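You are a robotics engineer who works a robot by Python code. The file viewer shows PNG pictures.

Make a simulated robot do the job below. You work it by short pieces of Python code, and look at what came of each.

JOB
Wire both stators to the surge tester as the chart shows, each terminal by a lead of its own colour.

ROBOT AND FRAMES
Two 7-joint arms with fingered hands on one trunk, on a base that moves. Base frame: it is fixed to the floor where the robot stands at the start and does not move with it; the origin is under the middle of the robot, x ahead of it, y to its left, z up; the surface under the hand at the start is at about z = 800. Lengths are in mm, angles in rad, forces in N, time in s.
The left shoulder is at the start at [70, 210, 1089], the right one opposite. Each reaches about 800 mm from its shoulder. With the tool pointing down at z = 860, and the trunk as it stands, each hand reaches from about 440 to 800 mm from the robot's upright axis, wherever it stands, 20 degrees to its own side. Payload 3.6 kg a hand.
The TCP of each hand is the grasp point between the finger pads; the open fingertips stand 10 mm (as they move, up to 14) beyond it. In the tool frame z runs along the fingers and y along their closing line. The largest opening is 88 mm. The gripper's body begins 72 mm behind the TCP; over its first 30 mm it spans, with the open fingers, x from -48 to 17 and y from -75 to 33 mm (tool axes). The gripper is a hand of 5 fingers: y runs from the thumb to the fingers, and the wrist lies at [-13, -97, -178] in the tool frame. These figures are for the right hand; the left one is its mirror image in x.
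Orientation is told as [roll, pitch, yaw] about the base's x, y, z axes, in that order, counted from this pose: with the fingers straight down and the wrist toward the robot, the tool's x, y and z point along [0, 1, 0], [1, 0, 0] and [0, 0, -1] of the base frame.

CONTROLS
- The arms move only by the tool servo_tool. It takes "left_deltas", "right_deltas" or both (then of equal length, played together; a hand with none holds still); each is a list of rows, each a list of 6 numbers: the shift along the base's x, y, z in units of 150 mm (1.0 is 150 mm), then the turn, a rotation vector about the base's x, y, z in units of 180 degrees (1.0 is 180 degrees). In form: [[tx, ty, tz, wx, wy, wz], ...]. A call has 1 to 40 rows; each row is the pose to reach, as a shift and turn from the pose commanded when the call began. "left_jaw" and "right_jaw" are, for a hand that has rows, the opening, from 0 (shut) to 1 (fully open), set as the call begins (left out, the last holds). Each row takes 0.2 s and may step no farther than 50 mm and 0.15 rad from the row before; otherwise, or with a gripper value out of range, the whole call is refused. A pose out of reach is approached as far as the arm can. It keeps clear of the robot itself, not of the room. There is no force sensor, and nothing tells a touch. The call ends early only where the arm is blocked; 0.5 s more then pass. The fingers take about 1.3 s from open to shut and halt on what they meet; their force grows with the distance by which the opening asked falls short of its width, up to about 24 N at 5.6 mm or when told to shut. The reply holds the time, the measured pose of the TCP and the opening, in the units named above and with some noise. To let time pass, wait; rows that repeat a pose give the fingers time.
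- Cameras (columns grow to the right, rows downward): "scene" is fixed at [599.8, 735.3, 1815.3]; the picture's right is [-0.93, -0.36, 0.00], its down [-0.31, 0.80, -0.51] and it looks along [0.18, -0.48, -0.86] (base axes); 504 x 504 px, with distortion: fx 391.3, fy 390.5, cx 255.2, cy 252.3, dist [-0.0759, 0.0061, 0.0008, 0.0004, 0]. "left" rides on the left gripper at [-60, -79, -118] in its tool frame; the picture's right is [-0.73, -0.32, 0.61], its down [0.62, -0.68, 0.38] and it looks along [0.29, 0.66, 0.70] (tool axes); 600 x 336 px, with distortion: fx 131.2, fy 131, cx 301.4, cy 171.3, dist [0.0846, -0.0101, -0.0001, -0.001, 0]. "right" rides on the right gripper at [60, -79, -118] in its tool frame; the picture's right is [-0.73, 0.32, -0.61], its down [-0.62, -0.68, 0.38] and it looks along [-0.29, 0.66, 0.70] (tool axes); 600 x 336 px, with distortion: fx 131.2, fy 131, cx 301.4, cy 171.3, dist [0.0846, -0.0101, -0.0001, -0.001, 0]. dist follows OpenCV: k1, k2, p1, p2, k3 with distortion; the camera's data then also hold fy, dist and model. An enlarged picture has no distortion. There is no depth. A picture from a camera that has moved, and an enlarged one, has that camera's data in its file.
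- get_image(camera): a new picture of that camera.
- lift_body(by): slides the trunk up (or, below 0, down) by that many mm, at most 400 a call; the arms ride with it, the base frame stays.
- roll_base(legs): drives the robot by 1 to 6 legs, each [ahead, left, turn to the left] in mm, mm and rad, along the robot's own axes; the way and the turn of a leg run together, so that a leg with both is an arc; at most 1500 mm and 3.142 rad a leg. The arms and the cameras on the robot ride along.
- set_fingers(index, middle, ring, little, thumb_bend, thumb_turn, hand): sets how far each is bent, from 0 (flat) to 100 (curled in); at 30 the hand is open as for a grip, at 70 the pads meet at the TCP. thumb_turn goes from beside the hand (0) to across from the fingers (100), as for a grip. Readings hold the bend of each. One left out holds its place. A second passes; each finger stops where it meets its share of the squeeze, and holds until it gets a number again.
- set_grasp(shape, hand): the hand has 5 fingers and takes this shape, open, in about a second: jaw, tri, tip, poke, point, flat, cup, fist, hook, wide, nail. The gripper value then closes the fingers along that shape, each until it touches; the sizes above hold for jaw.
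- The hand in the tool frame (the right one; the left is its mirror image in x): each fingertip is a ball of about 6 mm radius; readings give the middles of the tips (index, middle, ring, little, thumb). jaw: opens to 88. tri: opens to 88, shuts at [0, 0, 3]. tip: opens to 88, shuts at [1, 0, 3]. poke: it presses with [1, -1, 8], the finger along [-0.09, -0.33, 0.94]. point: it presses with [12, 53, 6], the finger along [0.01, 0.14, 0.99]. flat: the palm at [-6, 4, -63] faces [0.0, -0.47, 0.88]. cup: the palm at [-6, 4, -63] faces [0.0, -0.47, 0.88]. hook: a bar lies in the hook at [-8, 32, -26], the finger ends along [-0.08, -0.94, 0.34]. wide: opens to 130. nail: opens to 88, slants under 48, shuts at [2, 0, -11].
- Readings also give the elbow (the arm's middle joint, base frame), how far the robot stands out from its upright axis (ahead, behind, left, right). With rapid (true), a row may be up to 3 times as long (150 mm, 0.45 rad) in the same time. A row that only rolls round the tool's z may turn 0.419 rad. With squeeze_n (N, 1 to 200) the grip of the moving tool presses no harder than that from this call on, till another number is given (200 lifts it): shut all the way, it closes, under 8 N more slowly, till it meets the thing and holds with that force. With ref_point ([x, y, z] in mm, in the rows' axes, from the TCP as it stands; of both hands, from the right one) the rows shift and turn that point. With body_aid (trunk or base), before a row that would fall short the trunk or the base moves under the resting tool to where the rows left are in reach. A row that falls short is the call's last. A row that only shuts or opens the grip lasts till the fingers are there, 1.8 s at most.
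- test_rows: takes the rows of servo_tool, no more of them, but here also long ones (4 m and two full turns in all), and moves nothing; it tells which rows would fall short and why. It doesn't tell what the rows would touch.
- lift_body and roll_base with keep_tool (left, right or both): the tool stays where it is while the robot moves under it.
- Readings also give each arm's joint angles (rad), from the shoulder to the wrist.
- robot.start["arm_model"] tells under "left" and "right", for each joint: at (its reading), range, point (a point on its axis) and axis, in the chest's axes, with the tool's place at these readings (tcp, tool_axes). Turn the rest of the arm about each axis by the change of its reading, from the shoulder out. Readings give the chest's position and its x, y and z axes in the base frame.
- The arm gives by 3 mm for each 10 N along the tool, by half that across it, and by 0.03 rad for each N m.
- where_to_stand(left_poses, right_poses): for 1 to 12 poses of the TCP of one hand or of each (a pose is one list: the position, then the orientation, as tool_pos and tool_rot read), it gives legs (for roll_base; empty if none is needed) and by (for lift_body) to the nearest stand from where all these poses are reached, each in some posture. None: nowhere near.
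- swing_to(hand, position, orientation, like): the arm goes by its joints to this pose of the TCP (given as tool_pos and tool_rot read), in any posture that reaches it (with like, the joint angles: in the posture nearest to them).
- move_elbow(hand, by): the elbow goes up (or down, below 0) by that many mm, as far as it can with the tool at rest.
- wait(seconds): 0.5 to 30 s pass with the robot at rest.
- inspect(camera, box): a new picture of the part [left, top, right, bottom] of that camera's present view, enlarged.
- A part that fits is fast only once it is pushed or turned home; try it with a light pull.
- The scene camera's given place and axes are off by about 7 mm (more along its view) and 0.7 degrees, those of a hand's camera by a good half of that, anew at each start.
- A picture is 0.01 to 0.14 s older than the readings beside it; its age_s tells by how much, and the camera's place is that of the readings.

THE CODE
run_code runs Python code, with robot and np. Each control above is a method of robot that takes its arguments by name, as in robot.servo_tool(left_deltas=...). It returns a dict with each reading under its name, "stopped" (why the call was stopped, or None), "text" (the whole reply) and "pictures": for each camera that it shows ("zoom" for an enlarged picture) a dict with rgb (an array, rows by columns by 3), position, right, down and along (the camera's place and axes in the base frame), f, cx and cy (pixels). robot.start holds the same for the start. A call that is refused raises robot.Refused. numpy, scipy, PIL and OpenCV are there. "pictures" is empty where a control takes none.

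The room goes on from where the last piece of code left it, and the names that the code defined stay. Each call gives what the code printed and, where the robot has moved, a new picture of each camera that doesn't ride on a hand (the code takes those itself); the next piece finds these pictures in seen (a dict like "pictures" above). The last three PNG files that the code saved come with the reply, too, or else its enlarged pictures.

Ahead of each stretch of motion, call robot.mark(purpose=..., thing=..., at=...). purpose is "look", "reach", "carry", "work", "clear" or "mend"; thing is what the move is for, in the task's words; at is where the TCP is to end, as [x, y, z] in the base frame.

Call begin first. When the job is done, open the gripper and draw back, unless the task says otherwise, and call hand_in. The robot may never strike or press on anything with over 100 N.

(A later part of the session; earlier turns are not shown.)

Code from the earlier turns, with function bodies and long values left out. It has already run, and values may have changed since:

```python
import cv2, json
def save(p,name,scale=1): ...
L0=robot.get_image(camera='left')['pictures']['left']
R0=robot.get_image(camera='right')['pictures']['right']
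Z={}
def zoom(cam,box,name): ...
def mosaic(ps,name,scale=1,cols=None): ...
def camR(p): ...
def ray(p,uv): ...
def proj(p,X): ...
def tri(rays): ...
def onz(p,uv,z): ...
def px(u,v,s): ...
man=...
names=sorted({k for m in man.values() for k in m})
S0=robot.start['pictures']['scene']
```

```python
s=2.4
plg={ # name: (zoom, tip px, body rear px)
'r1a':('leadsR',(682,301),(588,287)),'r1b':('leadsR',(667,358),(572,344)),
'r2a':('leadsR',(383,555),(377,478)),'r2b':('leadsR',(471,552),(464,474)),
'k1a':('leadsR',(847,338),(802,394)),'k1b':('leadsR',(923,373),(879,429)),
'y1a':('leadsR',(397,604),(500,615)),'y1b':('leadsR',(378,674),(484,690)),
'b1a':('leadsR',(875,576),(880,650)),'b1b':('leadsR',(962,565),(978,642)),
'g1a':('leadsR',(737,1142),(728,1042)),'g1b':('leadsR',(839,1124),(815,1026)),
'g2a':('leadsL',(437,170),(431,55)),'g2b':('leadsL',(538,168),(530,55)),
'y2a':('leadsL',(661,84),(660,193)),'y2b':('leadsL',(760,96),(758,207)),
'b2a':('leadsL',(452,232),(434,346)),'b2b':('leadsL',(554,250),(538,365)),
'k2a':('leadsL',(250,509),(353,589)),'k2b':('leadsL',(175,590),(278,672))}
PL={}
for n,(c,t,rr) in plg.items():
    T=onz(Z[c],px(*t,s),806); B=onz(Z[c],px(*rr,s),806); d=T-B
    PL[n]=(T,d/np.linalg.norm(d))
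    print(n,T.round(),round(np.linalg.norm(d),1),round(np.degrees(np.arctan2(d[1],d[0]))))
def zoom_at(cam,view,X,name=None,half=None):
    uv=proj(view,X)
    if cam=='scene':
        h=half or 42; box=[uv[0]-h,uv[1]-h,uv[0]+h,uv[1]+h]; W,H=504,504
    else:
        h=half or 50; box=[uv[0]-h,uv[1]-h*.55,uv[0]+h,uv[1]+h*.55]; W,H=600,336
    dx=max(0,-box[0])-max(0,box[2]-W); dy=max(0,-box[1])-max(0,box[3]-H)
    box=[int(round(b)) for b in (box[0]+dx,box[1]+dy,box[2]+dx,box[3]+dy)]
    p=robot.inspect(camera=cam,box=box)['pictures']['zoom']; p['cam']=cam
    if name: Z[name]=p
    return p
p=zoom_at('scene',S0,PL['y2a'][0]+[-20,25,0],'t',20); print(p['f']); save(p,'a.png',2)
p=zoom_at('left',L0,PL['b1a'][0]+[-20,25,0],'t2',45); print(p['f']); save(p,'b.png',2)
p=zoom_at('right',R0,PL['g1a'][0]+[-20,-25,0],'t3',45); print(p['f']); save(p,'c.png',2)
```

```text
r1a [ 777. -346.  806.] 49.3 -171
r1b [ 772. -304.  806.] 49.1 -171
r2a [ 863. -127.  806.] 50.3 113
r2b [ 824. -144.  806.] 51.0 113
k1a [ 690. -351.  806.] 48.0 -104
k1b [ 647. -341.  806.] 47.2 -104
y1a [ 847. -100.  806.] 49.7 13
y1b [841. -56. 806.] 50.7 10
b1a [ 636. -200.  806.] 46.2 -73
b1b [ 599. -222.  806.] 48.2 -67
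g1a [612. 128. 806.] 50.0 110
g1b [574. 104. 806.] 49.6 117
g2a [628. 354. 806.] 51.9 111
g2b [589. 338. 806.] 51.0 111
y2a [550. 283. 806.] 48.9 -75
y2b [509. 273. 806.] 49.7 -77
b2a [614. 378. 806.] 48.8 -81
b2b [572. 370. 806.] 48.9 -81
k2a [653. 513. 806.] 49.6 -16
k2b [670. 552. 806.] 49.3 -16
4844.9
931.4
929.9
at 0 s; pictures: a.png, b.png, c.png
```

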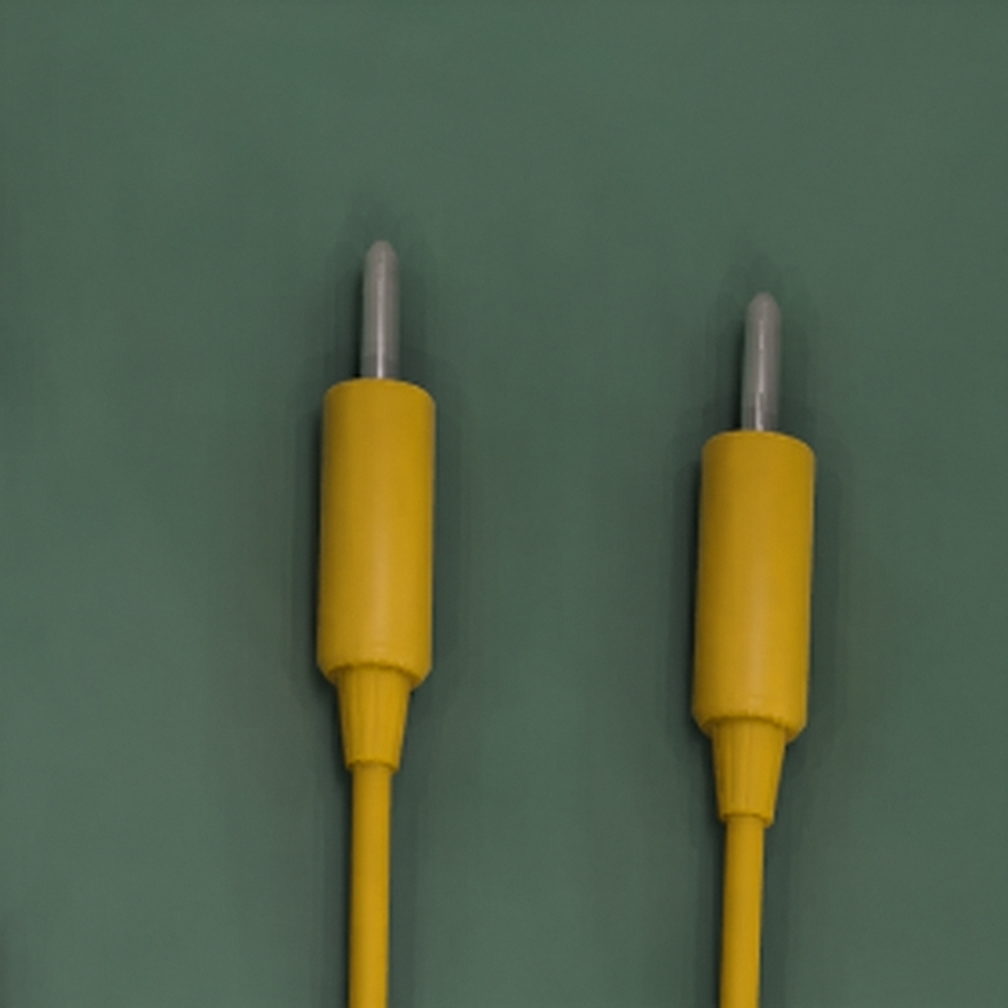

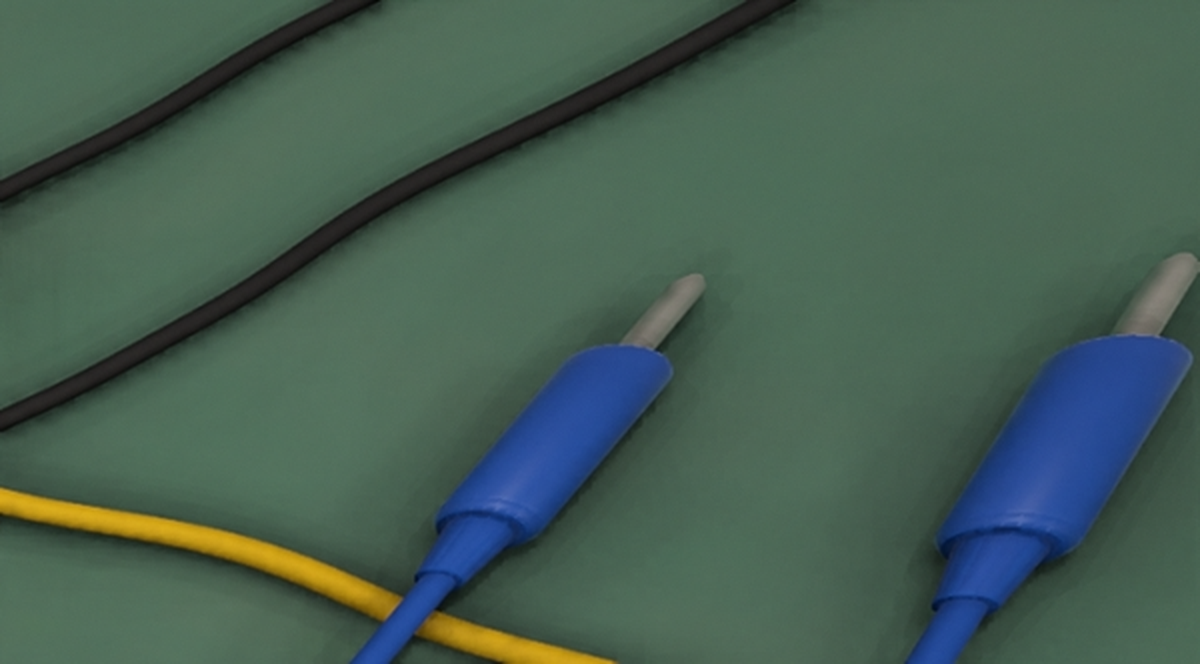

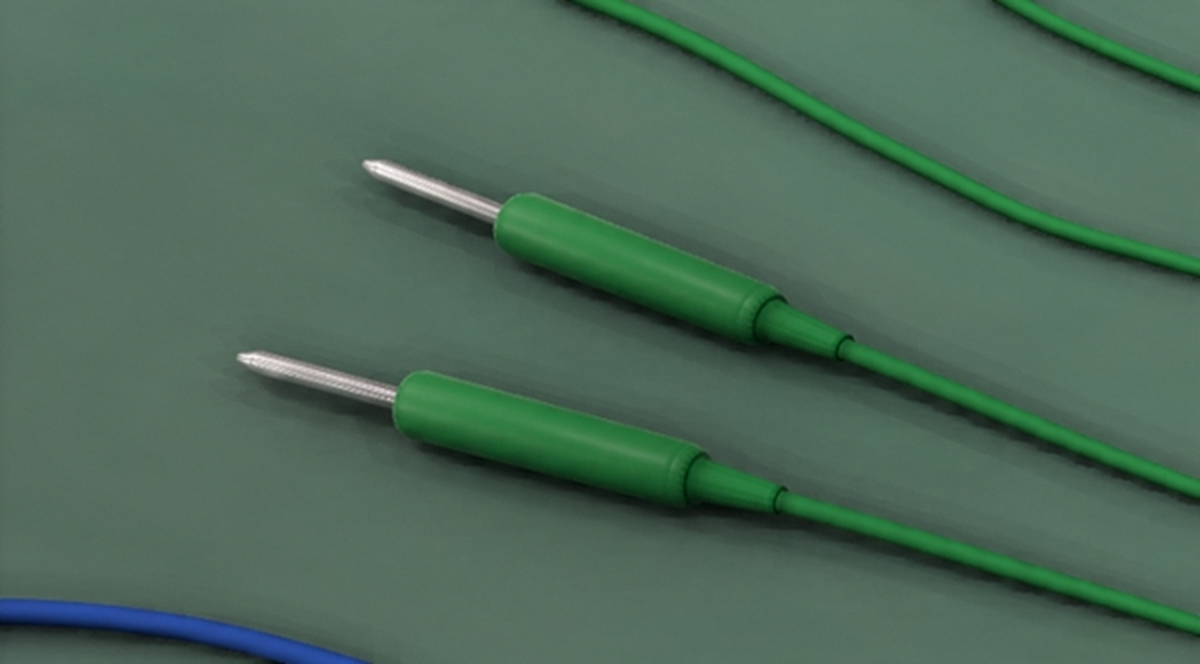

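```python
lib=r'''
import numpy as np, cv2
from PIL import Image
from scipy.spatial.transform import Rotation as Rot
from scipy.optimize import least_squares
from scipy.spatial import ConvexHull
from scipy.ndimage import map_coordinates, gaussian_filter1d
PM=dict(Lp=18.,Lb=51.,rb=6.25,Lr=63.)
def unit(v): v=np.array(v,float); return v/np.linalg.norm(v)
def frame(d):
    a=np.cross(d,[0.3,0.2,1.]) if abs(d@unit([.3,.2,1]))<.9 else np.cross(d,[1.,0,0]); a=unit(a); return a,np.cross(d,a)
def parts(m=None):
    m=m or PM
    return {'pin':[(0,.5),(.6,1.05),(3.,2.),(m['Lp'],2.)],
            'body':[(m['Lp'],m['rb']-.4),(m['Lp']+.4,m['rb']),(m['Lb']-1,m['rb']),(m['Lb']+1,m['rb']-1.6)],
            'rel':[(m['Lb']+1,4.3),(m['Lr'],2.8)]}
def sil(p,T,d,m=None,step=3.):
    a,b=frame(d); th=np.linspace(0,2*np.pi,72,endpoint=False); out=[]; hulls={}
    for n,pr in parts(m).items():
        Q=np.array([[s,r*np.cos(t),r*np.sin(t)] for s,r in pr for t in th])
        uv=proj(p,T-np.outer(Q[:,0],d)+np.outer(Q[:,1],a)+np.outer(Q[:,2],b))
        h=ConvexHull(uv).vertices; hulls[n]=(Q[h],uv[h])
    for n,(Q,uv) in hulls.items():
        e=np.roll(uv,-1,0)-uv; l=np.linalg.norm(e,axis=1); c=np.r_[0,np.cumsum(l)]
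        st=max(1.5,c[-1]/(90 if n=='body' else 45))
        for s in np.arange(0,c[-1],st):
            i=np.searchsorted(c,s,'right')-1; t=(s-c[i])/l[i]; u=uv[i]+t*e[i]
            if any(cv2.pointPolygonTest(hulls[k][1].astype(np.float32),(float(u[0]),float(u[1])),True)>-1.5 for k in hulls if k!=n): continue
            q=Q[i]+t*(Q[(i+1)%len(Q)]-Q[i]); nn=np.array([e[i,1],-e[i,0]])/l[i]
            out.append((n,q,u,nn))
    return out,(a,b),hulls
def feat(p):
    if 'feat' not in p:
        I=cv2.GaussianBlur(p['rgb'].astype(np.float32),(0,0),.7)+6; Lg=np.log(I); m=Lg.mean(2,keepdims=True)
        p['feat']=np.concatenate([(Lg-m)*2.0,m*.6],2)
    return p['feat']
def edges(p,U,N,w,lum=None):
    F=feat(p); t=np.arange(-w-1,w+1.01,.25); P=U[:,None,:]+t[None,:,None]*N[:,None,:]
    V=np.stack([map_coordinates(F[...,k],[P[...,1],P[...,0]],order=1,mode='nearest') for k in range(4)],-1)
    G=gaussian_filter1d(V,2,axis=1,order=1)*4
    if lum is not None: G[...,3]*=lum[:,None]
    g=np.linalg.norm(G,axis=2); g[:,:4]=0; g[:,-4:]=0
    i=(g*np.exp(-.5*(t/(1.2*w))**2)).argmax(1); H,W=F.shape[:2]
    ok=(U[:,0]>2)&(U[:,0]<W-3)&(U[:,1]>2)&(U[:,1]<H-3)&(i>4)&(i<len(t)-5)
    return t[i],g[np.arange(len(i)),i]*ok
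def plug_meas(p,T,d,w,m=None,smax=99,mask=None,black=False):
    S,(a,b),_=sil(p,T,d,m); S=[s for s in S if s[1][0]<=smax]
    Q=np.array([s[1] for s in S]); U=np.array([s[2] for s in S]); N=np.array([s[3] for s in S])
    lum=np.array([1.5 if (s[0]=='pin' or black) else .5 for s in S])
    o,g=edges(p,U,N,w,lum); ok=g>.03
    if mask is not None: ok&=mask(U)
    return Q[ok],(U+o[:,None]*N)[ok],N[ok],(a,b,d.copy()),np.minimum(g[ok]/.1,1)
def plug_pts(Q,T,d,fr):
    a,b,d0=fr; a=unit(a-(a@d)*d); b=np.cross(d,a)
    return T-np.outer(Q[:,0],d)+np.outer(Q[:,1],a)+np.outer(Q[:,2],b)
def fit_plug(views,T,d,prior=None,ws=(3.,1.8,1.,.7,.7),smax=99,black=False,m=None,masks=None):
    T=np.array(T,float); d=unit(d); T0,d0=T.copy(),d.copy()
    prior=prior or (lambda T,d:np.r_[(T-T0)/8,(d-d0)/.15])
    for wmm in ws:
        M=[]
        for k,p in enumerate(views):
            sc=p['f']/((T-d*25-p['position'])@p['along'])
            M.append(plug_meas(p,T,d,max(2.,wmm*sc),m,smax,masks[k] if masks else None,black))
        a,b=frame(d); Tc,dc=T,d
        def un(x): return Tc+x[:3],unit(dc+a*x[3]/30+b*x[4]/30)
        def res(x,raw=False):
            T,d=un(x); r=[]
            for p,(Q,U,N,fr,g) in zip(views,M):
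                if len(Q)<3: continue
                e=((proj(p,plug_pts(Q,T,d,fr))-U)*N).sum(1)
                if raw: r.append(e); continue
                c=.6 if wmm<1.5 else 1.5
                r.append(np.sign(e)*np.sqrt(c*c*np.log1p((e/c)**2))*g/.8)
            return r if raw else np.concatenate(r+[prior(T,d)])
        s=least_squares(res,np.zeros(5)); T,d=un(s.x)
    return T,d,[(round(float(np.median(abs(e))),2),int((abs(e)<1).sum()),len(e)) for e in res(s.x,True)]
def draw_plug(p,items,scale=3,crop=True,pad=22):
    H,W=p['rgb'].shape[:2]; I=cv2.resize(p['rgb'],None,fx=scale,fy=scale,interpolation=cv2.INTER_CUBIC); A=[]
    for T,d in items:
        S,_,_=sil(p,T,d)
        for s in S:
            u=(s[2]+.5)*scale-.5; A.append(u); cv2.circle(I,(int(round(u[0])),int(round(u[1]))),1,(255,0,255),-1)
    if crop:
        A=np.array(A); lo=np.maximum(A.min(0)-pad*scale,0).astype(int); hi=(A.max(0)+pad*scale).astype(int); I=I[lo[1]:hi[1],lo[0]:hi[0]]
    return I
def fit_sock(p,X,r,ws=(3.,1.5,.8,.6)):
    X=np.array(X,float); th=np.linspace(0,2*np.pi,64,endpoint=False); C=np.stack([np.cos(th),np.sin(th),0*th],1); r0=r
    for wmm in ws:
        sc=p['f']/((X-p['position'])@p['along'])
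        U=proj(p,X+r*C); t=np.roll(U,-1,0)-np.roll(U,1,0); N=np.stack([t[:,1],-t[:,0]],1); N/=np.linalg.norm(N,axis=1)[:,None]
        if ((U-U.mean(0))*N).sum()<0: N=-N
        k=np.abs(((proj(p,X+(r+1)*C)-U)*N).sum(1)).mean()
        o,g=edges(p,U,N,max(1.5,wmm*k),np.full(64,1.5)); ok=g>.04; E=U+o[:,None]*N
        if ok.sum()<12: return None
        def res(x): return np.r_[((proj(p,X+[x[0],x[1],0]+(r+x[2])*C)-E)*N).sum(1)[ok],(r+x[2]-r0)/.3]
        s=least_squares(res,np.zeros(3),loss='cauchy',f_scale=.5 if wmm<2 else 1.5); X=X+[s.x[0],s.x[1],0]; r+=s.x[2]
    e=res(np.zeros(3))[:-1]
    return proj(p,X),X,r,int((abs(e)<.7).sum())
'''
open('lib1.py','w').write(lib); exec(lib)
for c,m in man.items():
    for n,uv in m.items():
        z=861 if n[0].isdigit() else 847
        X=onz(Z[c],px(*uv,2),z); f=fit_sock(Z[c],X,9 if n[0].isdigit() else 12)
        print(c,n,(f[0]-px(*uv,2)).round(1),f[1].round(1),round(f[2],2),f[3])
p=Z['t']; its=[]
for n in ['y2a','y2b']:
    T,d,q=fit_plug([p],*PL[n]); print(T,d,q); its.append((T,d))
Image.fromarray(draw_plug(p,its,2)).save('a.png')
```

```text
tester 1 [0.2 0.2] [888.  321.7 861. ] 9.1 64
tester 2 [0.5 0. ] [899.5 276.3 861. ] 9.1 64
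tester 3 [-0.   0.1] [911.  230.8 861. ] 9.09 64
tester 4 [0.4 0.2] [922.5 185.3 861. ] 9.1 64
tester 5 [0.3 0.2] [933.9 139.8 861. ] 9.11 64
tester 6 [ 0.2 -0. ] [825.1 306.3 861. ] 9.14 64
tester 7 [-0.1  0.2] [836.5 260.8 861. ] 9.13 64
tester 8 [-0.1  0.3] [847.9 215.4 861. ] 9.14 64
tester 9 [-0.   0.3] [859.4 169.9 861. ] 9.13 64
tester 10 [0.1 0.4] [870.9 124.4 861. ] 9.13 64
sA AU [ 0.4 -0.2] [765.6 546.6 847. ] 11.97 64
sA AV [0.5 0.2] [775.  509.4 847. ] 11.83 64
sA AW [0.4 0.1] [784.4 472.1 847. ] 11.96 64
sA AN [0.4 0.1] [793.8 434.8 847. ] 12.07 64
sA AE [0.4 0.3] [803.1 397.5 847. ] 11.95 64
sB BU [0.2 0.3] [894.6  34.  847. ] 11.98 64
sB BV [0.1 0.4] [904.   -3.6 847. ] 11.77 64
sB BW [0.3 0.1] [913.5 -41.4 847. ] 11.96 64
sB BN [0.  0.2] [923. -79. 847.] 12.08 64
sB BE [0.1 0.2] [ 932.5 -116.7  847. ] 11.97 64
sB 5 [0.4 0. ] [934.  139.5 861. ] 9.09 64
sB 10 [0.1 0.5] [870.9 124.2 861. ] 9.14 47
L_tester 3 [ 0.  -0.3] [891.3 236.6 861. ] 8.62 64
L_tester 4 [-0.2  0.1] [902.4 191.9 861. ] 8.72 64
L_tester 5 [ 0.1 -0.3] [913.5 147.1 861. ] 8.68 64
L_tester 6 [-0.1 -0.3] [807.1 310.9 861. ] 8.75 58
L_tester 8 [0.1 0.1] [829.1 221.5 861. ] 8.77 64
L_tester 9 [0.2 0.2] [840.1 176.8 861. ] 8.8 64
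L_tester 10 [0.  0.4] [851.2 132.1 861. ] 8.79 64
L_tester BU [-0. -0.] [872.9  42.9 847. ] 11.25 64
R_tester 2 [-0.1  0.2] [880.1 285.3 861. ] 8.64 64
R_tester 3 [-0.2  0.4] [890.9 240.8 861. ] 8.63 64
R_tester 4 [-0.2 -0. ] [901.8 196.4 861. ] 8.59 64
R_tester 5 [ 0.4 -0.2] [912.5 151.9 861. ] 8.59 64
R_tester 7 [-0.1  0.1] [818.2 270.1 861. ] 8.75 64
R_tester 8 [0.1 0.4] [829.  225.7 861. ] 8.74 64
R_tester 9 [-0.2 -0.1] [839.8 181.2 861. ] 8.72 64
R_tester 10 [0.  0.2] [850.6 136.8 861. ] 8.73 64
R_tester BU [0.1 0.3] [872.1  47.5 847. ] 11.13 64
R_tester BV [-0.   0.4] [881.   11.1 847. ] 10.54 64
R_tester BW [0.  0.1] [889.9 -25.7 847. ] 10.86 64
R_sB BU [0.4 0.5] [872.3  47.5 847. ] 11.18 64
R_sB BV [0.1 0.1] [881.1  10.9 847. ] 10.71 64
R_sB BW [ 0.1 -0. ] [890.1 -25.8 847. ] 10.97 64
R_sB BN [-0.   0.1] [898.9 -62.5 847. ] 11.22 64
R_sB BE [-0.2  0.1] [907.9 -99.  847. ] 11.15 64
[548.03079008 265.22968227 768.8356246 ] [ 0.25695422 -0.95983916  0.11262022] [(0.53, 105, 141)]
[506.36746592 260.05665814 778.53303326] [ 0.20512107 -0.97832469 -0.02839282] [(0.33, 109, 129)]
at 0 s; pictures: a.png
```

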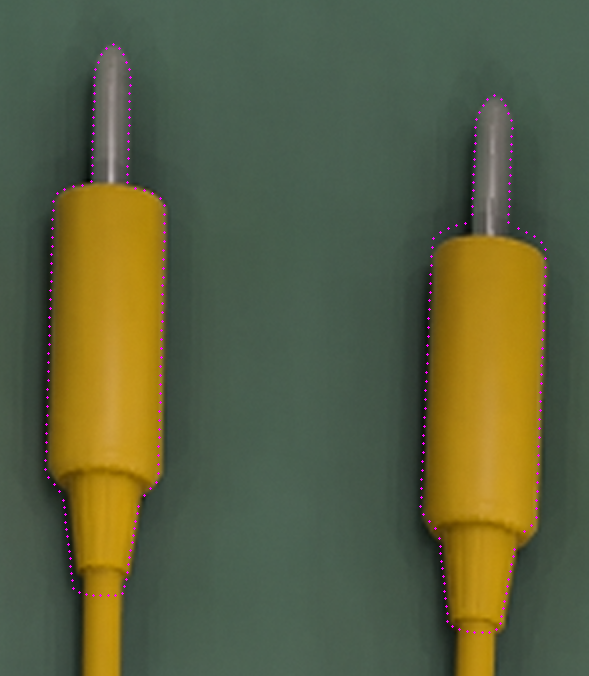

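```python
p=Z['t']
for pts in ([(381,240),(324,398),(435,401),(318,661),(432,665),(346,766),(397,768),(362,290),(398,291),(337,684),(412,686)],[(764,292),(703,451),(815,455),(693,714),(807,719),(720,818),(772,821),(745,340),(780,341)]):
    P=np.array([onz(p,px(*q,2),806) for q in pts]); c1=(P[1]+P[2])/2; c2=(P[3]+P[4])/2; d=unit(c1-c2); n=np.cross(d,[0,0,1])
    print([(round((P[0]-q)@d,1),round((q-c1)@n,2)) for q in P])
# rectified view of the green plugs from the right camera
def rectify(p,C,ex,ey,wx,wy,res=.1):
    gx,gy=np.meshgrid(np.arange(-wx,wx,res),np.arange(-wy,wy,res)); X=C+gx.reshape(-1,1)*ex+gy.reshape(-1,1)*ey
    uv=proj(p,X).astype(np.float32).reshape(gx.shape+(2,)); return cv2.remap(p['rgb'],uv[...,0],uv[...,1],cv2.INTER_CUBIC)
p=zoom_at('scene',S0,PL['y1a'][0]+[-25,15,0],'t4',30)
T,d=PL['y1a']; I=rectify(p,T-30*d,-d,np.cross([0,0,1],d),45,15,.08)
for k in range(-10,75,5):
    x=int((k+15)/.08); cv2.line(I,(x,0),(x,25),(255,255,255),1); cv2.putText(I,str(k),(x-8,40),0,.4,(255,255,255))
Image.fromarray(I).save('a.png')
```

```text
[(np.float64(0.0), np.float64(-0.13)), (np.float64(19.3), np.float64(-6.06)), (np.float64(18.3), np.float64(6.06)), (np.float64(49.6), np.float64(-6.14)), (np.float64(48.6), np.float64(6.14)), (np.float64(61.1), np.float64(-2.91)), (np.float64(60.7), np.float64(2.55)), (np.float64(6.2), np.float64(-2.13)), (np.float64(5.8), np.float64(1.83)), (np.float64(52.0), np.float64(-4.05)), (np.float64(51.3), np.float64(4.02))]
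[(np.float64(0.0), np.float64(-0.05)), (np.float64(19.6), np.float64(-6.08)), (np.float64(18.3), np.float64(6.08)), (np.float64(49.9), np.float64(-6.1)), (np.float64(48.6), np.float64(6.1)), (np.float64(61.1), np.float64(-2.82)), (np.float64(60.6), np.float64(2.72)), (np.float64(6.0), np.float64(-1.95)), (np.float64(5.5), np.float64(1.87))]
at 0 s; pictures: a.png
```

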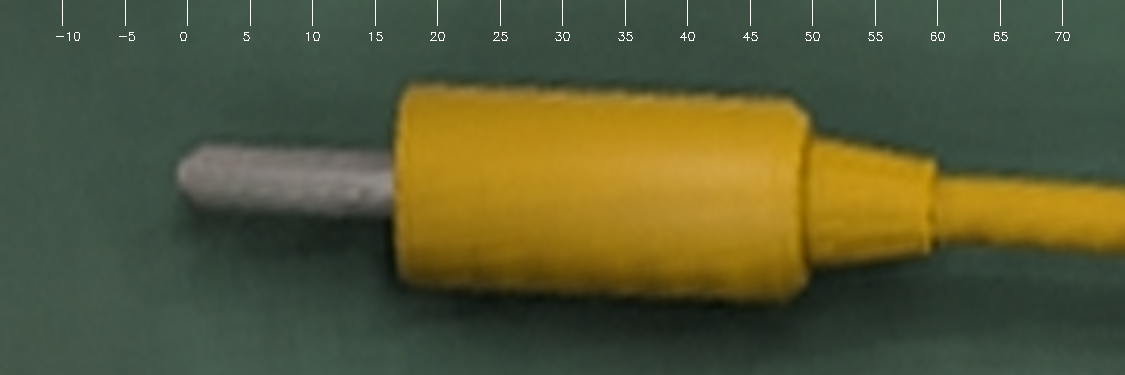

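```python
PM.update(Lp=18.,Lb=49.7,rb=6.05,Lr=60.7)
def plane_prior(T0,d0,z):
    return lambda T,d: np.r_[(T-T0)[:2]/8,(T[2]-z)/.05,(d-d0)[:2]/.2,d[2]/.003]
PV={}; ims=[]
for pair in ['r1','r2','k1','y1','b1','g1','g2','y2','b2','k2']:
    C=np.mean([PL[pair+e][0]-30*PL[pair+e][1] for e in 'ab'],0)
    p=zoom_at('scene',S0,C,'S_'+pair,35); its=[]
    for e in 'ab':
        T,d=PL[pair+e]; T,d,q=fit_plug([p],T,d,plane_prior(T,d,806),black=pair[0]=='k'); PV[('S_'+pair,pair+e)]=(T,d); its.append((T,d)); print(pair+e,T.round(1),round(np.degrees(np.arctan2(d[1],d[0])),1),q)
    ims.append(draw_plug(p,its,2,pad=8))
mosaic(ims,'a.png',1,4)
```

```text
r1a [ 775.9 -345.9  806. ] -172.0 [(0.26, 130, 143)]
r1b [ 771.6 -303.8  806. ] -172.3 [(0.25, 129, 142)]
r2a [ 862.3 -126.4  806. ] 114.5 [(0.24, 118, 120)]
r2b [ 823.5 -144.   806. ] 114.5 [(0.02, 120, 120)]
k1a [ 689.6 -352.2  806. ] -102.3 [(0.48, 100, 117)]
k1b [ 646.8 -341.8  806. ] -103.5 [(0.45, 107, 119)]
y1a [ 847.8 -101.2  806. ] 10.3 [(0.26, 139, 144)]
y1b [841. -57. 806.] 8.0 [(0.27, 134, 144)]
b1a [ 636.3 -200.5  806. ] -72.0 [(0.24, 116, 117)]
b1b [ 599.1 -222.3  806. ] -65.7 [(0.24, 118, 120)]
g1a [611.8 128.9 806. ] 111.4 [(0.26, 124, 130)]
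g1b [573.4 104.5 806. ] 119.3 [(0.27, 126, 131)]
g2a [627.6 354.3 806. ] 111.5 [(0.49, 119, 136)]
g2b [588.1 338.6 806. ] 111.5 [(0.26, 125, 138)]
y2a [549.9 282.1 806. ] -75.6 [(0.23, 116, 135)]
y2b [508.8 272.8 806. ] -77.6 [(0.27, 118, 134)]
b2a [613.4 377.1 806. ] -81.8 [(0.26, 129, 136)]
b2b [571.8 368.9 806. ] -81.8 [(0.26, 123, 136)]
k2a [653.5 513.1 806. ] -16.9 [(0.6, 129, 140)]
k2b [670.7 552.1 806. ] -17.7 [(0.5, 109, 143)]
at 0 s; pictures: a.png
```

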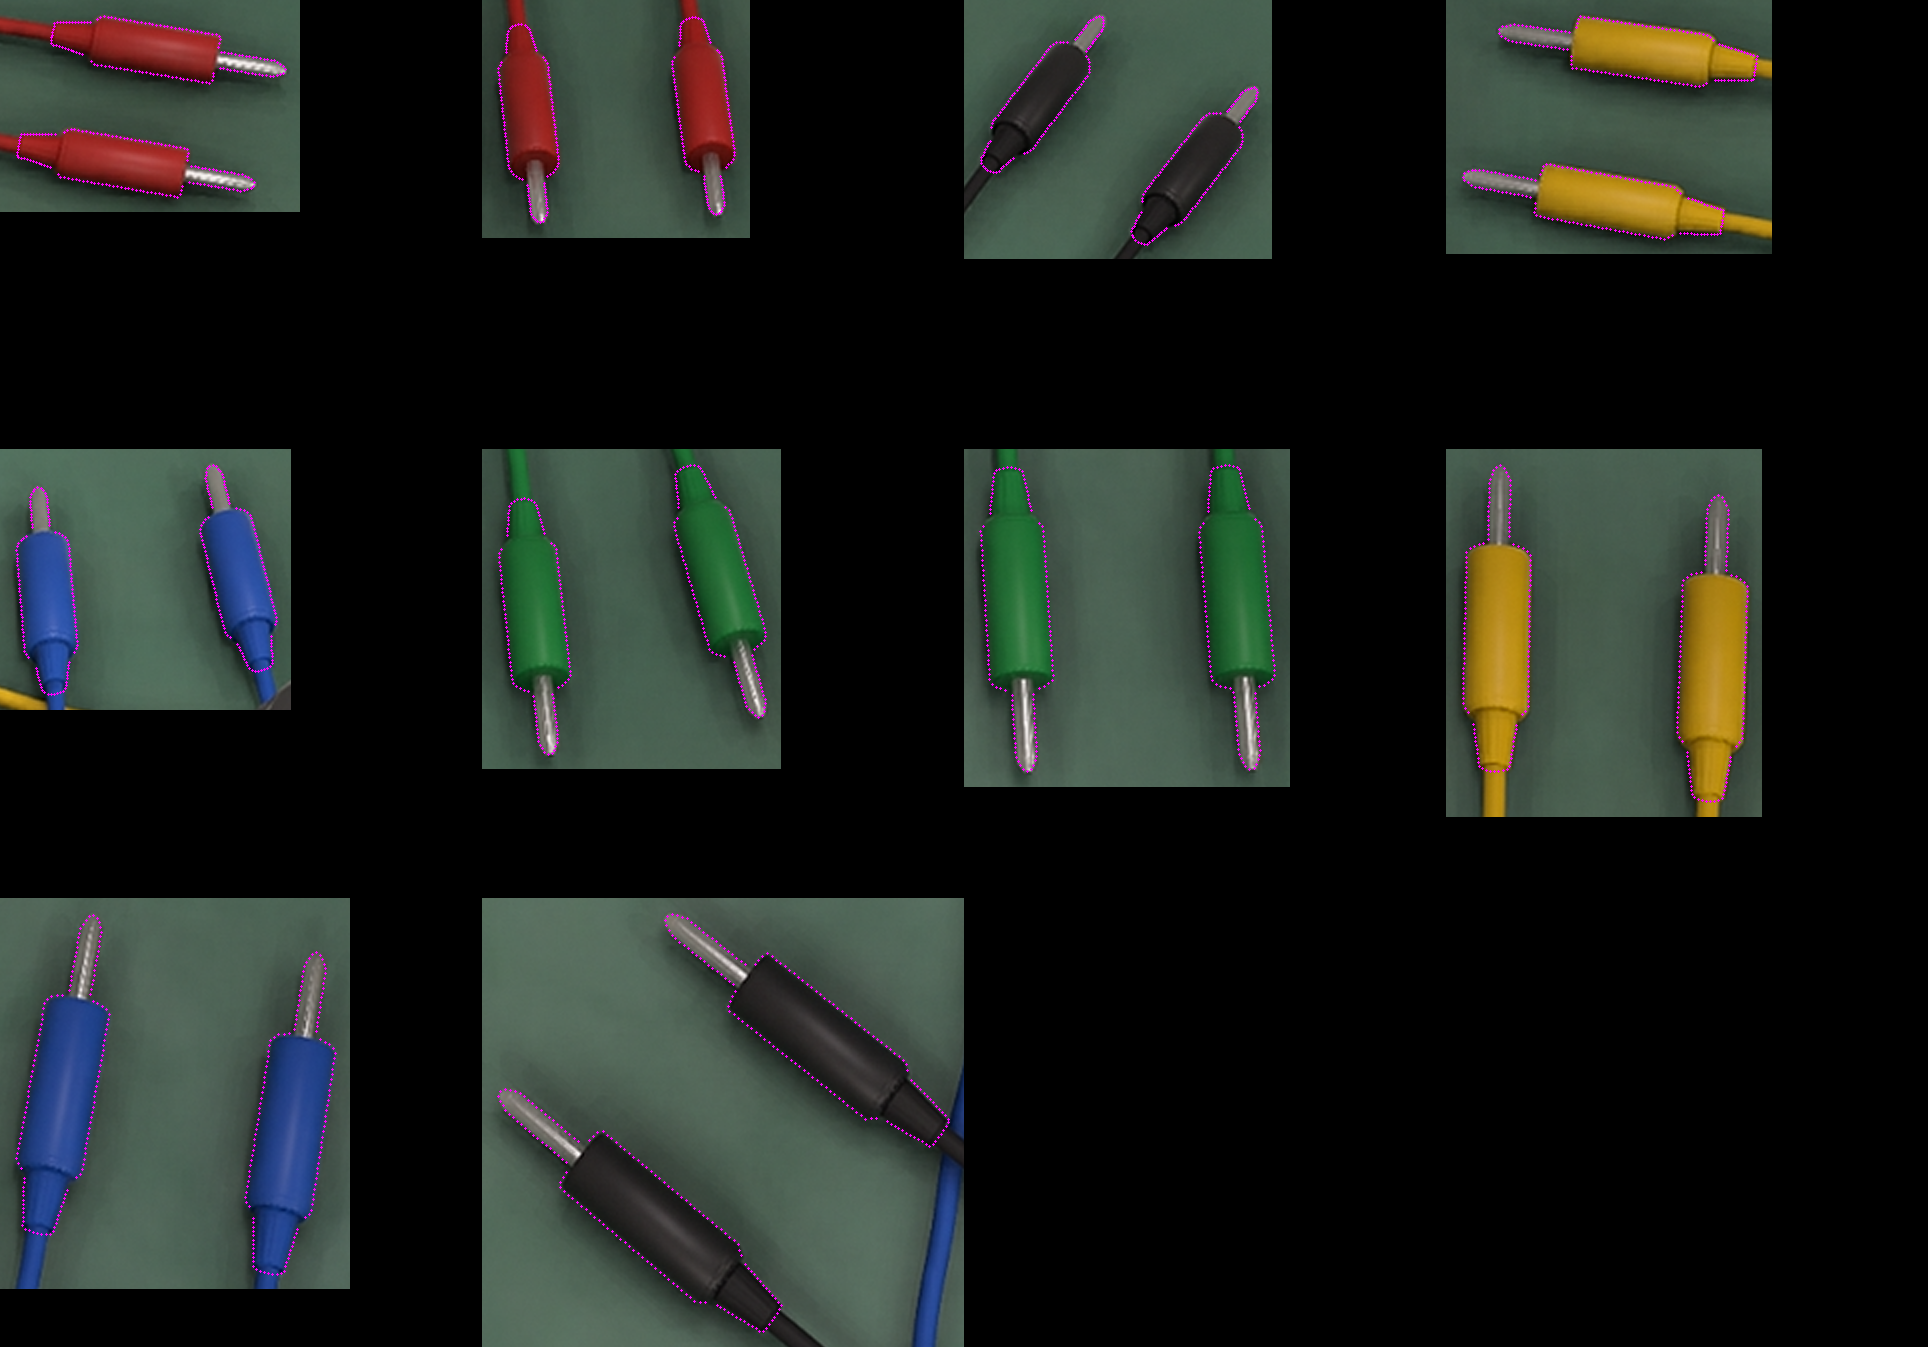

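```python
lib=r'''
SOCK=['1','2','3','4','5','6','7','8','9','10']+[a+b for a in 'AB' for b in 'UVWNE']
def sock_pos(n,G):
    if n[0].isdigit():
        x,y,z,yaw,sp,row,off=G['tester']; k=int(n)-1; u=(k%5-2)*sp+(off if k>4 else 0); v=row if k>4 else 0
    else:
        x,y,yaw=G[n[0]]; z,sp=G['st']; u=('UVWNE'.index(n[1])-2)*sp; v=0
    return np.array([x+u*np.sin(yaw)-v*np.cos(yaw),y-u*np.cos(yaw)-v*np.sin(yaw),z])
def sock_r(n): return 9. if n[0].isdigit() else 11.8
def corr(p,G=None,st=True):
    G=G or CAL; c=G[p['cam']]; R=camR(p); q=dict(p); pos=np.array(p['position'],float)
    pos=pos+R@c[:3]; R=R@Rot.from_rotvec(c[3:6]).as_matrix()
    k='st:%s'%p.get('station')
    if st and k in G:
        s=G[k]; dR=Rot.from_rotvec(s[3:]).as_matrix(); pos=pos+s[:3]; R=dR@R
    q.update(position=pos,right=R[:,0],down=R[:,1],along=R[:,2],f=p['f']*(1+c[6]))
    if 'fy' in p: q['fy']=p['fy']*(1+c[6])
    return q
def world(n,G):
    if n in SOCK: return sock_pos(n,G)
    if isinstance(n,tuple):
        x,y,yaw=G['pl:'+n[0]]; return np.array([x-n[1]*np.cos(yaw),y-n[1]*np.sin(yaw),G['zt'][0]+6.05])
    return G['pt:'+n]
def prior_sig(k):
    if k=='scene': return np.array([5,5,8,.009,.009,.009,.003])
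    if k in('left','right'): return np.array([3,3,3,.006,.006,.006,.003])
    if k.startswith('st:'): return np.array(ST_SIG)
ST_SIG=[.35,.35,.35,.0012,.0012,.0012]
def bundle(OBS,G,verbose=True,fix=(),extra=None):
    keys=[k for k in G if k not in fix]; x0=np.concatenate([G[k] for k in keys]); ix=np.r_[0,np.cumsum([len(G[k]) for k in keys])]
    byv={}
    for v,n,uv,sg in OBS: byv.setdefault(v,[]).append((n,uv,sg))
    def un(x):
        H=dict(G); H.update({k:x[ix[i]:ix[i+1]] for i,k in enumerate(keys)}); return H
    def rv(v,H):
        o=byv[v]; return (np.atleast_2d(proj(corr(Z[v],H),np.array([world(n,H) for n,_,_ in o])))-np.array([u for _,u,_ in o]))
    def deps(v):
        s={Z[v]['cam'],'st:%s'%Z[v].get('station')}
        for n,_,_ in byv[v]:
            if n in SOCK: s|={'tester'} if n[0].isdigit() else {n[0],'st'}
            elif isinstance(n,tuple): s|={'pl:'+n[0],'zt'}
            else: s.add('pt:'+n)
        return s
    D={v:deps(v) for v in byv}; SG={v:np.array([s for _,_,s in byv[v]])[:,None] for v in byv}
    def pri(H):
        r=[H[k]/prior_sig(k) for k in keys if prior_sig(k) is not None]+[(H['zt']-800)/10]
        if extra: r.append(extra(H))
        return np.concatenate(r)
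    x=x0.copy()
    for it in range(8):
        H=un(x); R0={v:rv(v,H)/SG[v] for v in byv}; W={v:1/np.sqrt(1+(R0[v]**2).sum(1,keepdims=True)/(6. if it>1 else 400)) for v in byv}
        r=np.concatenate([(R0[v]*W[v]).ravel() for v in byv]+[pri(H)]); o=np.r_[0,np.cumsum([R0[v].size for v in byv])]; J=np.zeros((len(r),len(x)))
        for i,k in enumerate(keys):
            for j in range(ix[i],ix[i+1]):
                y=x.copy(); y[j]+=1e-5; H2=un(y)
                for m,v in enumerate(byv):
                    if k in D[v]: J[o[m]:o[m+1],j]=((rv(v,H2)/SG[v]-R0[v])*W[v]).ravel()/1e-5
                J[o[-1]:,j]=(pri(H2)-r[o[-1]:])/1e-5
        A=J.T@J+1e-6*np.eye(len(x)); dx=-np.linalg.solve(A,J.T@r); x=x+dx
        if it>2 and abs(dx).max()<.01: break
    H=un(x); sd=un(np.sqrt(np.diag(np.linalg.inv(A))))
    if verbose:
        for k in keys:
            if not k.startswith(('pl:','pt:')) and (verbose>1 or not k.startswith('st:')): print(k,np.round(H[k],4),'+-',np.round(sd[k],4))
        print({v:round(float(np.sqrt((rv(v,H)**2).sum(1).mean())),2) for v in byv})
    return H
'''
open('lib2.py','w').write(lib); exec(lib)
np.set_printoptions(suppress=True,linewidth=170)
S0['cam']='scene'; L0.update(cam='left',station='L0'); R0.update(cam='right',station='R0'); Z['L0']=L0; Z['R0']=R0
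for k,p in Z.items():
    if 'cam' not in p: p['cam']={'L_':'left','R_':'right'}.get(k[:2],'scene')
    if p['cam']!='scene': p['station']={'left':'L0','right':'R0'}[p['cam']]
OBS=[]
for c,m in man.items():
    for n,uv in m.items():
        z=861 if n[0].isdigit() else 847
        f=fit_sock(Z[c],onz(Z[c],px(*uv,2),z),sock_r(n)); OBS.append((c,n,f[0],.3))
CAL={'scene':np.zeros(7),'left':np.zeros(7),'right':np.zeros(7),'st:L0':np.zeros(6),'st:R0':np.zeros(6),'tester':np.array([911,231,861,.247,47,65,0.]),'A':np.array([784,472,.247]),'B':np.array([913,-41,.247]),'st':np.array([847,38.6]),'zt':np.array([800.])}
for (v,n),(T,d) in PV.items():
    CAL['pl:'+n]=np.array([T[0],T[1],np.arctan2(d[1],d[0])])
    for s_ in (10,50): OBS.append((v,(n,s_),proj(Z[v],T-s_*d),.6))
rough=[('L0',('b1a',0),(1025,200)),('L0',('b1b',0),(1114,193)),('L0',('g1a',0),(744,395)),('L0',('g1b',0),(782,407)),('L0',('y2b',0),(701,520)),('L0',('r1a',0),(1025,60)),('L0',('k2a',0),(557,489)),('R0',('g1a',0),(166,192)),('R0',('g1b',0),(144,223)),('R0',('b1a',0),(460,356)),('R0',('k1b',0),(532,398))]
CAL=bundle(OBS+[(v,n,px(*u,2),1.) for v,n,u in rough],CAL,2)
```

```text
scene [-1.9389  4.7912 -3.0909 -0.0115  0.0081  0.0019 -0.0014] +- [3.4869 2.8395 3.6944 0.0017 0.0029 0.0035 0.0027]
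left [-1.9528  1.805   2.6662 -0.0022 -0.0032  0.001   0.0009] +- [2.227  2.2543 2.261  0.0035 0.0031 0.0029 0.0025]
right [ 4.8244  3.1067 -0.9473 -0.0004 -0.0001 -0.001   0.0011] +- [2.3109 2.3205 2.2655 0.0032 0.0027 0.0028 0.0027]
st:L0 [ 0.0156  0.0452 -0.0185  0.0001 -0.      0.0001] +- [0.349  0.3489 0.3489 0.0012 0.0012 0.0012]
st:R0 [-0.0161 -0.0702  0.0327 -0.      0.      0.    ] +- [0.3491 0.349  0.3489 0.0012 0.0012 0.0012]
tester [898.3273 243.8107 854.9359   0.2394  46.6565  64.8349  -0.033 ] +- [2.5655 2.6408 2.3568 0.0036 0.1083 0.1816 0.1192]
A [773.7409 484.8348   0.2395] +- [2.7403 2.5737 0.0037]
B [898.7935 -27.3611   0.2396] +- [2.602  2.597  0.0038]
st [839.8077  38.4966] +- [2.3672 0.0944]
zt [794.004] +- [2.3411]
{'tester': 0.07, 'sA': 0.05, 'sB': 0.15, 'L_tester': 0.06, 'R_tester': 0.1, 'R_sB': 0.07, 'S_r1': 0.14, 'S_r2': 0.38, 'S_k1': 0.22, 'S_y1': 0.08, 'S_b1': 0.31, 'S_g1': 0.21, 'S_g2': 0.05, 'S_y2': 0.02, 'S_b2': 0.07, 'S_k2': 0.25, 'L0': 0.55, 'R0': 0.41}
at 0 s; pictures: none, as the robot has not moved
```

```python
def plug_w(n,G=None):
    G=G or CAL; x,y,yaw=G['pl:'+n]; return np.array([x,y,G['zt'][0]+6.05]),np.array([np.cos(yaw),np.sin(yaw),0])
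ims=[]
for cam,V,st,prs in (('left',L0,'L0',['r1','r2','k1','y1','b1','g1','b2','k2']),('right',R0,'R0',['r1','r2','k1','y1','b1','g1'])):
    for pair in prs:
        C=np.mean([plug_w(pair+e)[0]-30*plug_w(pair+e)[1] for e in 'ab'],0)
        nm=st+'_'+pair; p=zoom_at(cam,corr(V),C,nm,50); p['station']=st; pc=corr(p); its=[]
        for e in 'ab':
            T0,d0=plug_w(pair+e)
            try: T,d,q=fit_plug([pc],T0,d0,plane_prior(T0,d0,T0[2]),black=pair[0]=='k')
            except Exception as ex: print(nm,e,ex); continue
            its.append((T,d)); print(nm,e,(T-T0).round(1),(d-d0).round(3),q)
            if q[0][1]>.75*q[0][2] and q[0][2]>50:
                for s_ in (10,50): OBS.append((nm,(pair+e,s_),proj(pc,T-s_*d),.6))
        ims.append(draw_plug(pc,its,2,pad=8)[:400,:450])
mosaic(ims,'a.png',1,4)
CAL=bundle(OBS,CAL,2)
```

```text
L0_r1 a [ 0.1 -0.4 -0. ] [-0.001  0.007  0.001] [(0.25, 132, 135)]
L0_r1 b [ 0.1 -0.3 -0. ] [-0.     0.003  0.   ] [(0.25, 132, 134)]
L0_r2 a [ 0.  -0.4 -0. ] [0.    0.    0.001] [(0.24, 125, 125)]
L0_r2 b [-0.  -0.6 -0. ] [0.001 0.    0.   ] [(0.24, 122, 123)]
L0_k1 a [-0.4 -1.  -0. ] [-0.002  0.001  0.001] [(0.42, 111, 138)]
L0_k1 b [-0.3 -0.6 -0. ] [-0.  0. -0.] [(0.48, 109, 133)]
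L0_y1 a [-0.  -0.5 -0. ] [ 0.004 -0.022 -0.001] [(0.26, 106, 125)]
L0_y1 b [ 0.1 -0.3 -0. ] [ 0.002 -0.012 -0.   ] [(0.26, 122, 126)]
L0_b1 a [-0.3 -0.6 -0. ] [-0.002 -0.001 -0.   ] [(0.25, 120, 123)]
L0_b1 b [-0.2 -0.6 -0. ] [0.001 0.001 0.   ] [(0.2, 116, 119)]
L0_g1 a [-0.2 -0.5 -0. ] [0.001 0.001 0.   ] [(0.27, 140, 141)]
L0_g1 b [-0.2 -0.5 -0. ] [0.001 0.001 0.001] [(0.49, 124, 137)]
L0_b2 a [-0.4 -0.4 -0. ] [-0.003 -0.     0.   ] [(0.24, 69, 73)]
L0_b2 b [-0.2 -0.  -0. ] [0.002 0.    0.001] [(0.25, 126, 127)]
L0_k2 a [-0.  -0.5 -0. ] [-0.006 -0.019  0.   ] [(0.48, 128, 144)]
L0_k2 b [-0.3 -0.7 -0. ] [-0.007 -0.02   0.   ] [(0.49, 125, 143)]
R0_r1 a [ 0.5 -0.2 -0. ] [-0.     0.003  0.   ] [(0.24, 93, 93)]
R0_r1 b [ 0.7 -0.2 -0. ] [ 0.001 -0.006  0.   ] [(0.24, 94, 94)]
R0_r2 a [ 0.8 -0.  -0. ] [0.007 0.003 0.   ] [(0.24, 126, 126)]
R0_r2 b [ 0.2 -0.3 -0. ] [-0.001 -0.     0.   ] [(0.25, 114, 128)]
R0_k1 a [ 0.  -0.7 -0. ] [ 0.002 -0.     0.   ] [(0.25, 131, 135)]
R0_k1 b [-0.1 -0.8 -0. ] [ 0.001 -0.     0.   ] [(0.26, 134, 136)]
R0_y1 a [-0.5 -1.7 -0. ] [ 0.009 -0.058 -0.   ] [(0.29, 92, 101)]
R0_y1 b [ 0.3 -0.7 -0. ] [ 0.002 -0.011 -0.   ] [(0.27, 95, 108)]
R0_b1 a [-0.2 -0.2  0. ] [-0.004 -0.001 -0.   ] [(0.25, 140, 146)]
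R0_b1 b [-0.1 -0.3  0. ] [ 0.003  0.001 -0.   ] [(0.24, 145, 147)]
R0_g1 a [-0.1 -0.7 -0. ] [0.005 0.002 0.   ] [(0.26, 135, 141)]
R0_g1 b [-0.  -0.6 -0. ] [0.007 0.004 0.   ] [(0.49, 135, 146)]
scene [-2.6664  4.4896 -3.223  -0.0121  0.0093  0.001  -0.0017] +- [2.9143 2.4366 3.4904 0.001  0.002  0.0029 0.0025]
left [-1.8461  2.3208  2.68   -0.0026 -0.0034  0.001   0.0003] +- [2.038  2.0137 2.0697 0.0024 0.0021 0.0025 0.0015]
right [ 5.173   3.1236 -0.9446 -0.0011 -0.0017 -0.001   0.0005] +- [2.0696 2.1184 2.1621 0.0026 0.002  0.0026 0.002 ]
st:L0 [ 0.0105  0.0485 -0.0222  0.0001  0.      0.0001] +- [0.3488 0.3487 0.3487 0.0012 0.0012 0.0012]
st:R0 [-0.0147 -0.0738  0.0355  0.      0.0001  0.    ] +- [0.3489 0.3488 0.3487 0.0012 0.0012 0.0012]
tester [897.5354 244.1391 854.9779   0.2395  46.6532  64.8228  -0.0011] +- [2.2584 2.5329 2.1015 0.0034 0.0721 0.1346 0.0984]
A [772.9439 485.0605   0.2396] +- [2.5107 2.3796 0.0035]
B [898.0281 -27.0706   0.2396] +- [2.2438 2.5106 0.0035]
st [839.7371  38.4996] +- [2.1033 0.0645]
zt [793.9645] +- [2.0976]
{'tester': 0.08, 'sA': 0.05, 'sB': 0.15, 'L_tester': 0.06, 'R_tester': 0.12, 'R_sB': 0.08, 'S_r1': 0.36, 'S_r2': 0.46, 'S_k1': 0.4, 'S_y1': 0.82, 'S_b1': 0.35, 'S_g1': 0.33, 'S_g2': 0.04, 'S_y2': 0.04, 'S_b2': 0.17, 'S_k2': 0.34, 'L0_r1': 0.19, 'L0_r2': 0.21, 'L0_k1': 0.24, 'L0_y1': 0.44, 'L0_b1': 0.17, 'L0_g1': 0.12, 'L0_b2': 0.24, 'L0_k2': 0.49, 'R0_r1': 0.35, 'R0_r2': 0.28, 'R0_k1': 0.39, 'R0_y1': 1.08, 'R0_b1': 0.38, 'R0_g1': 0.26}
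at 0 s; pictures: a.png
```

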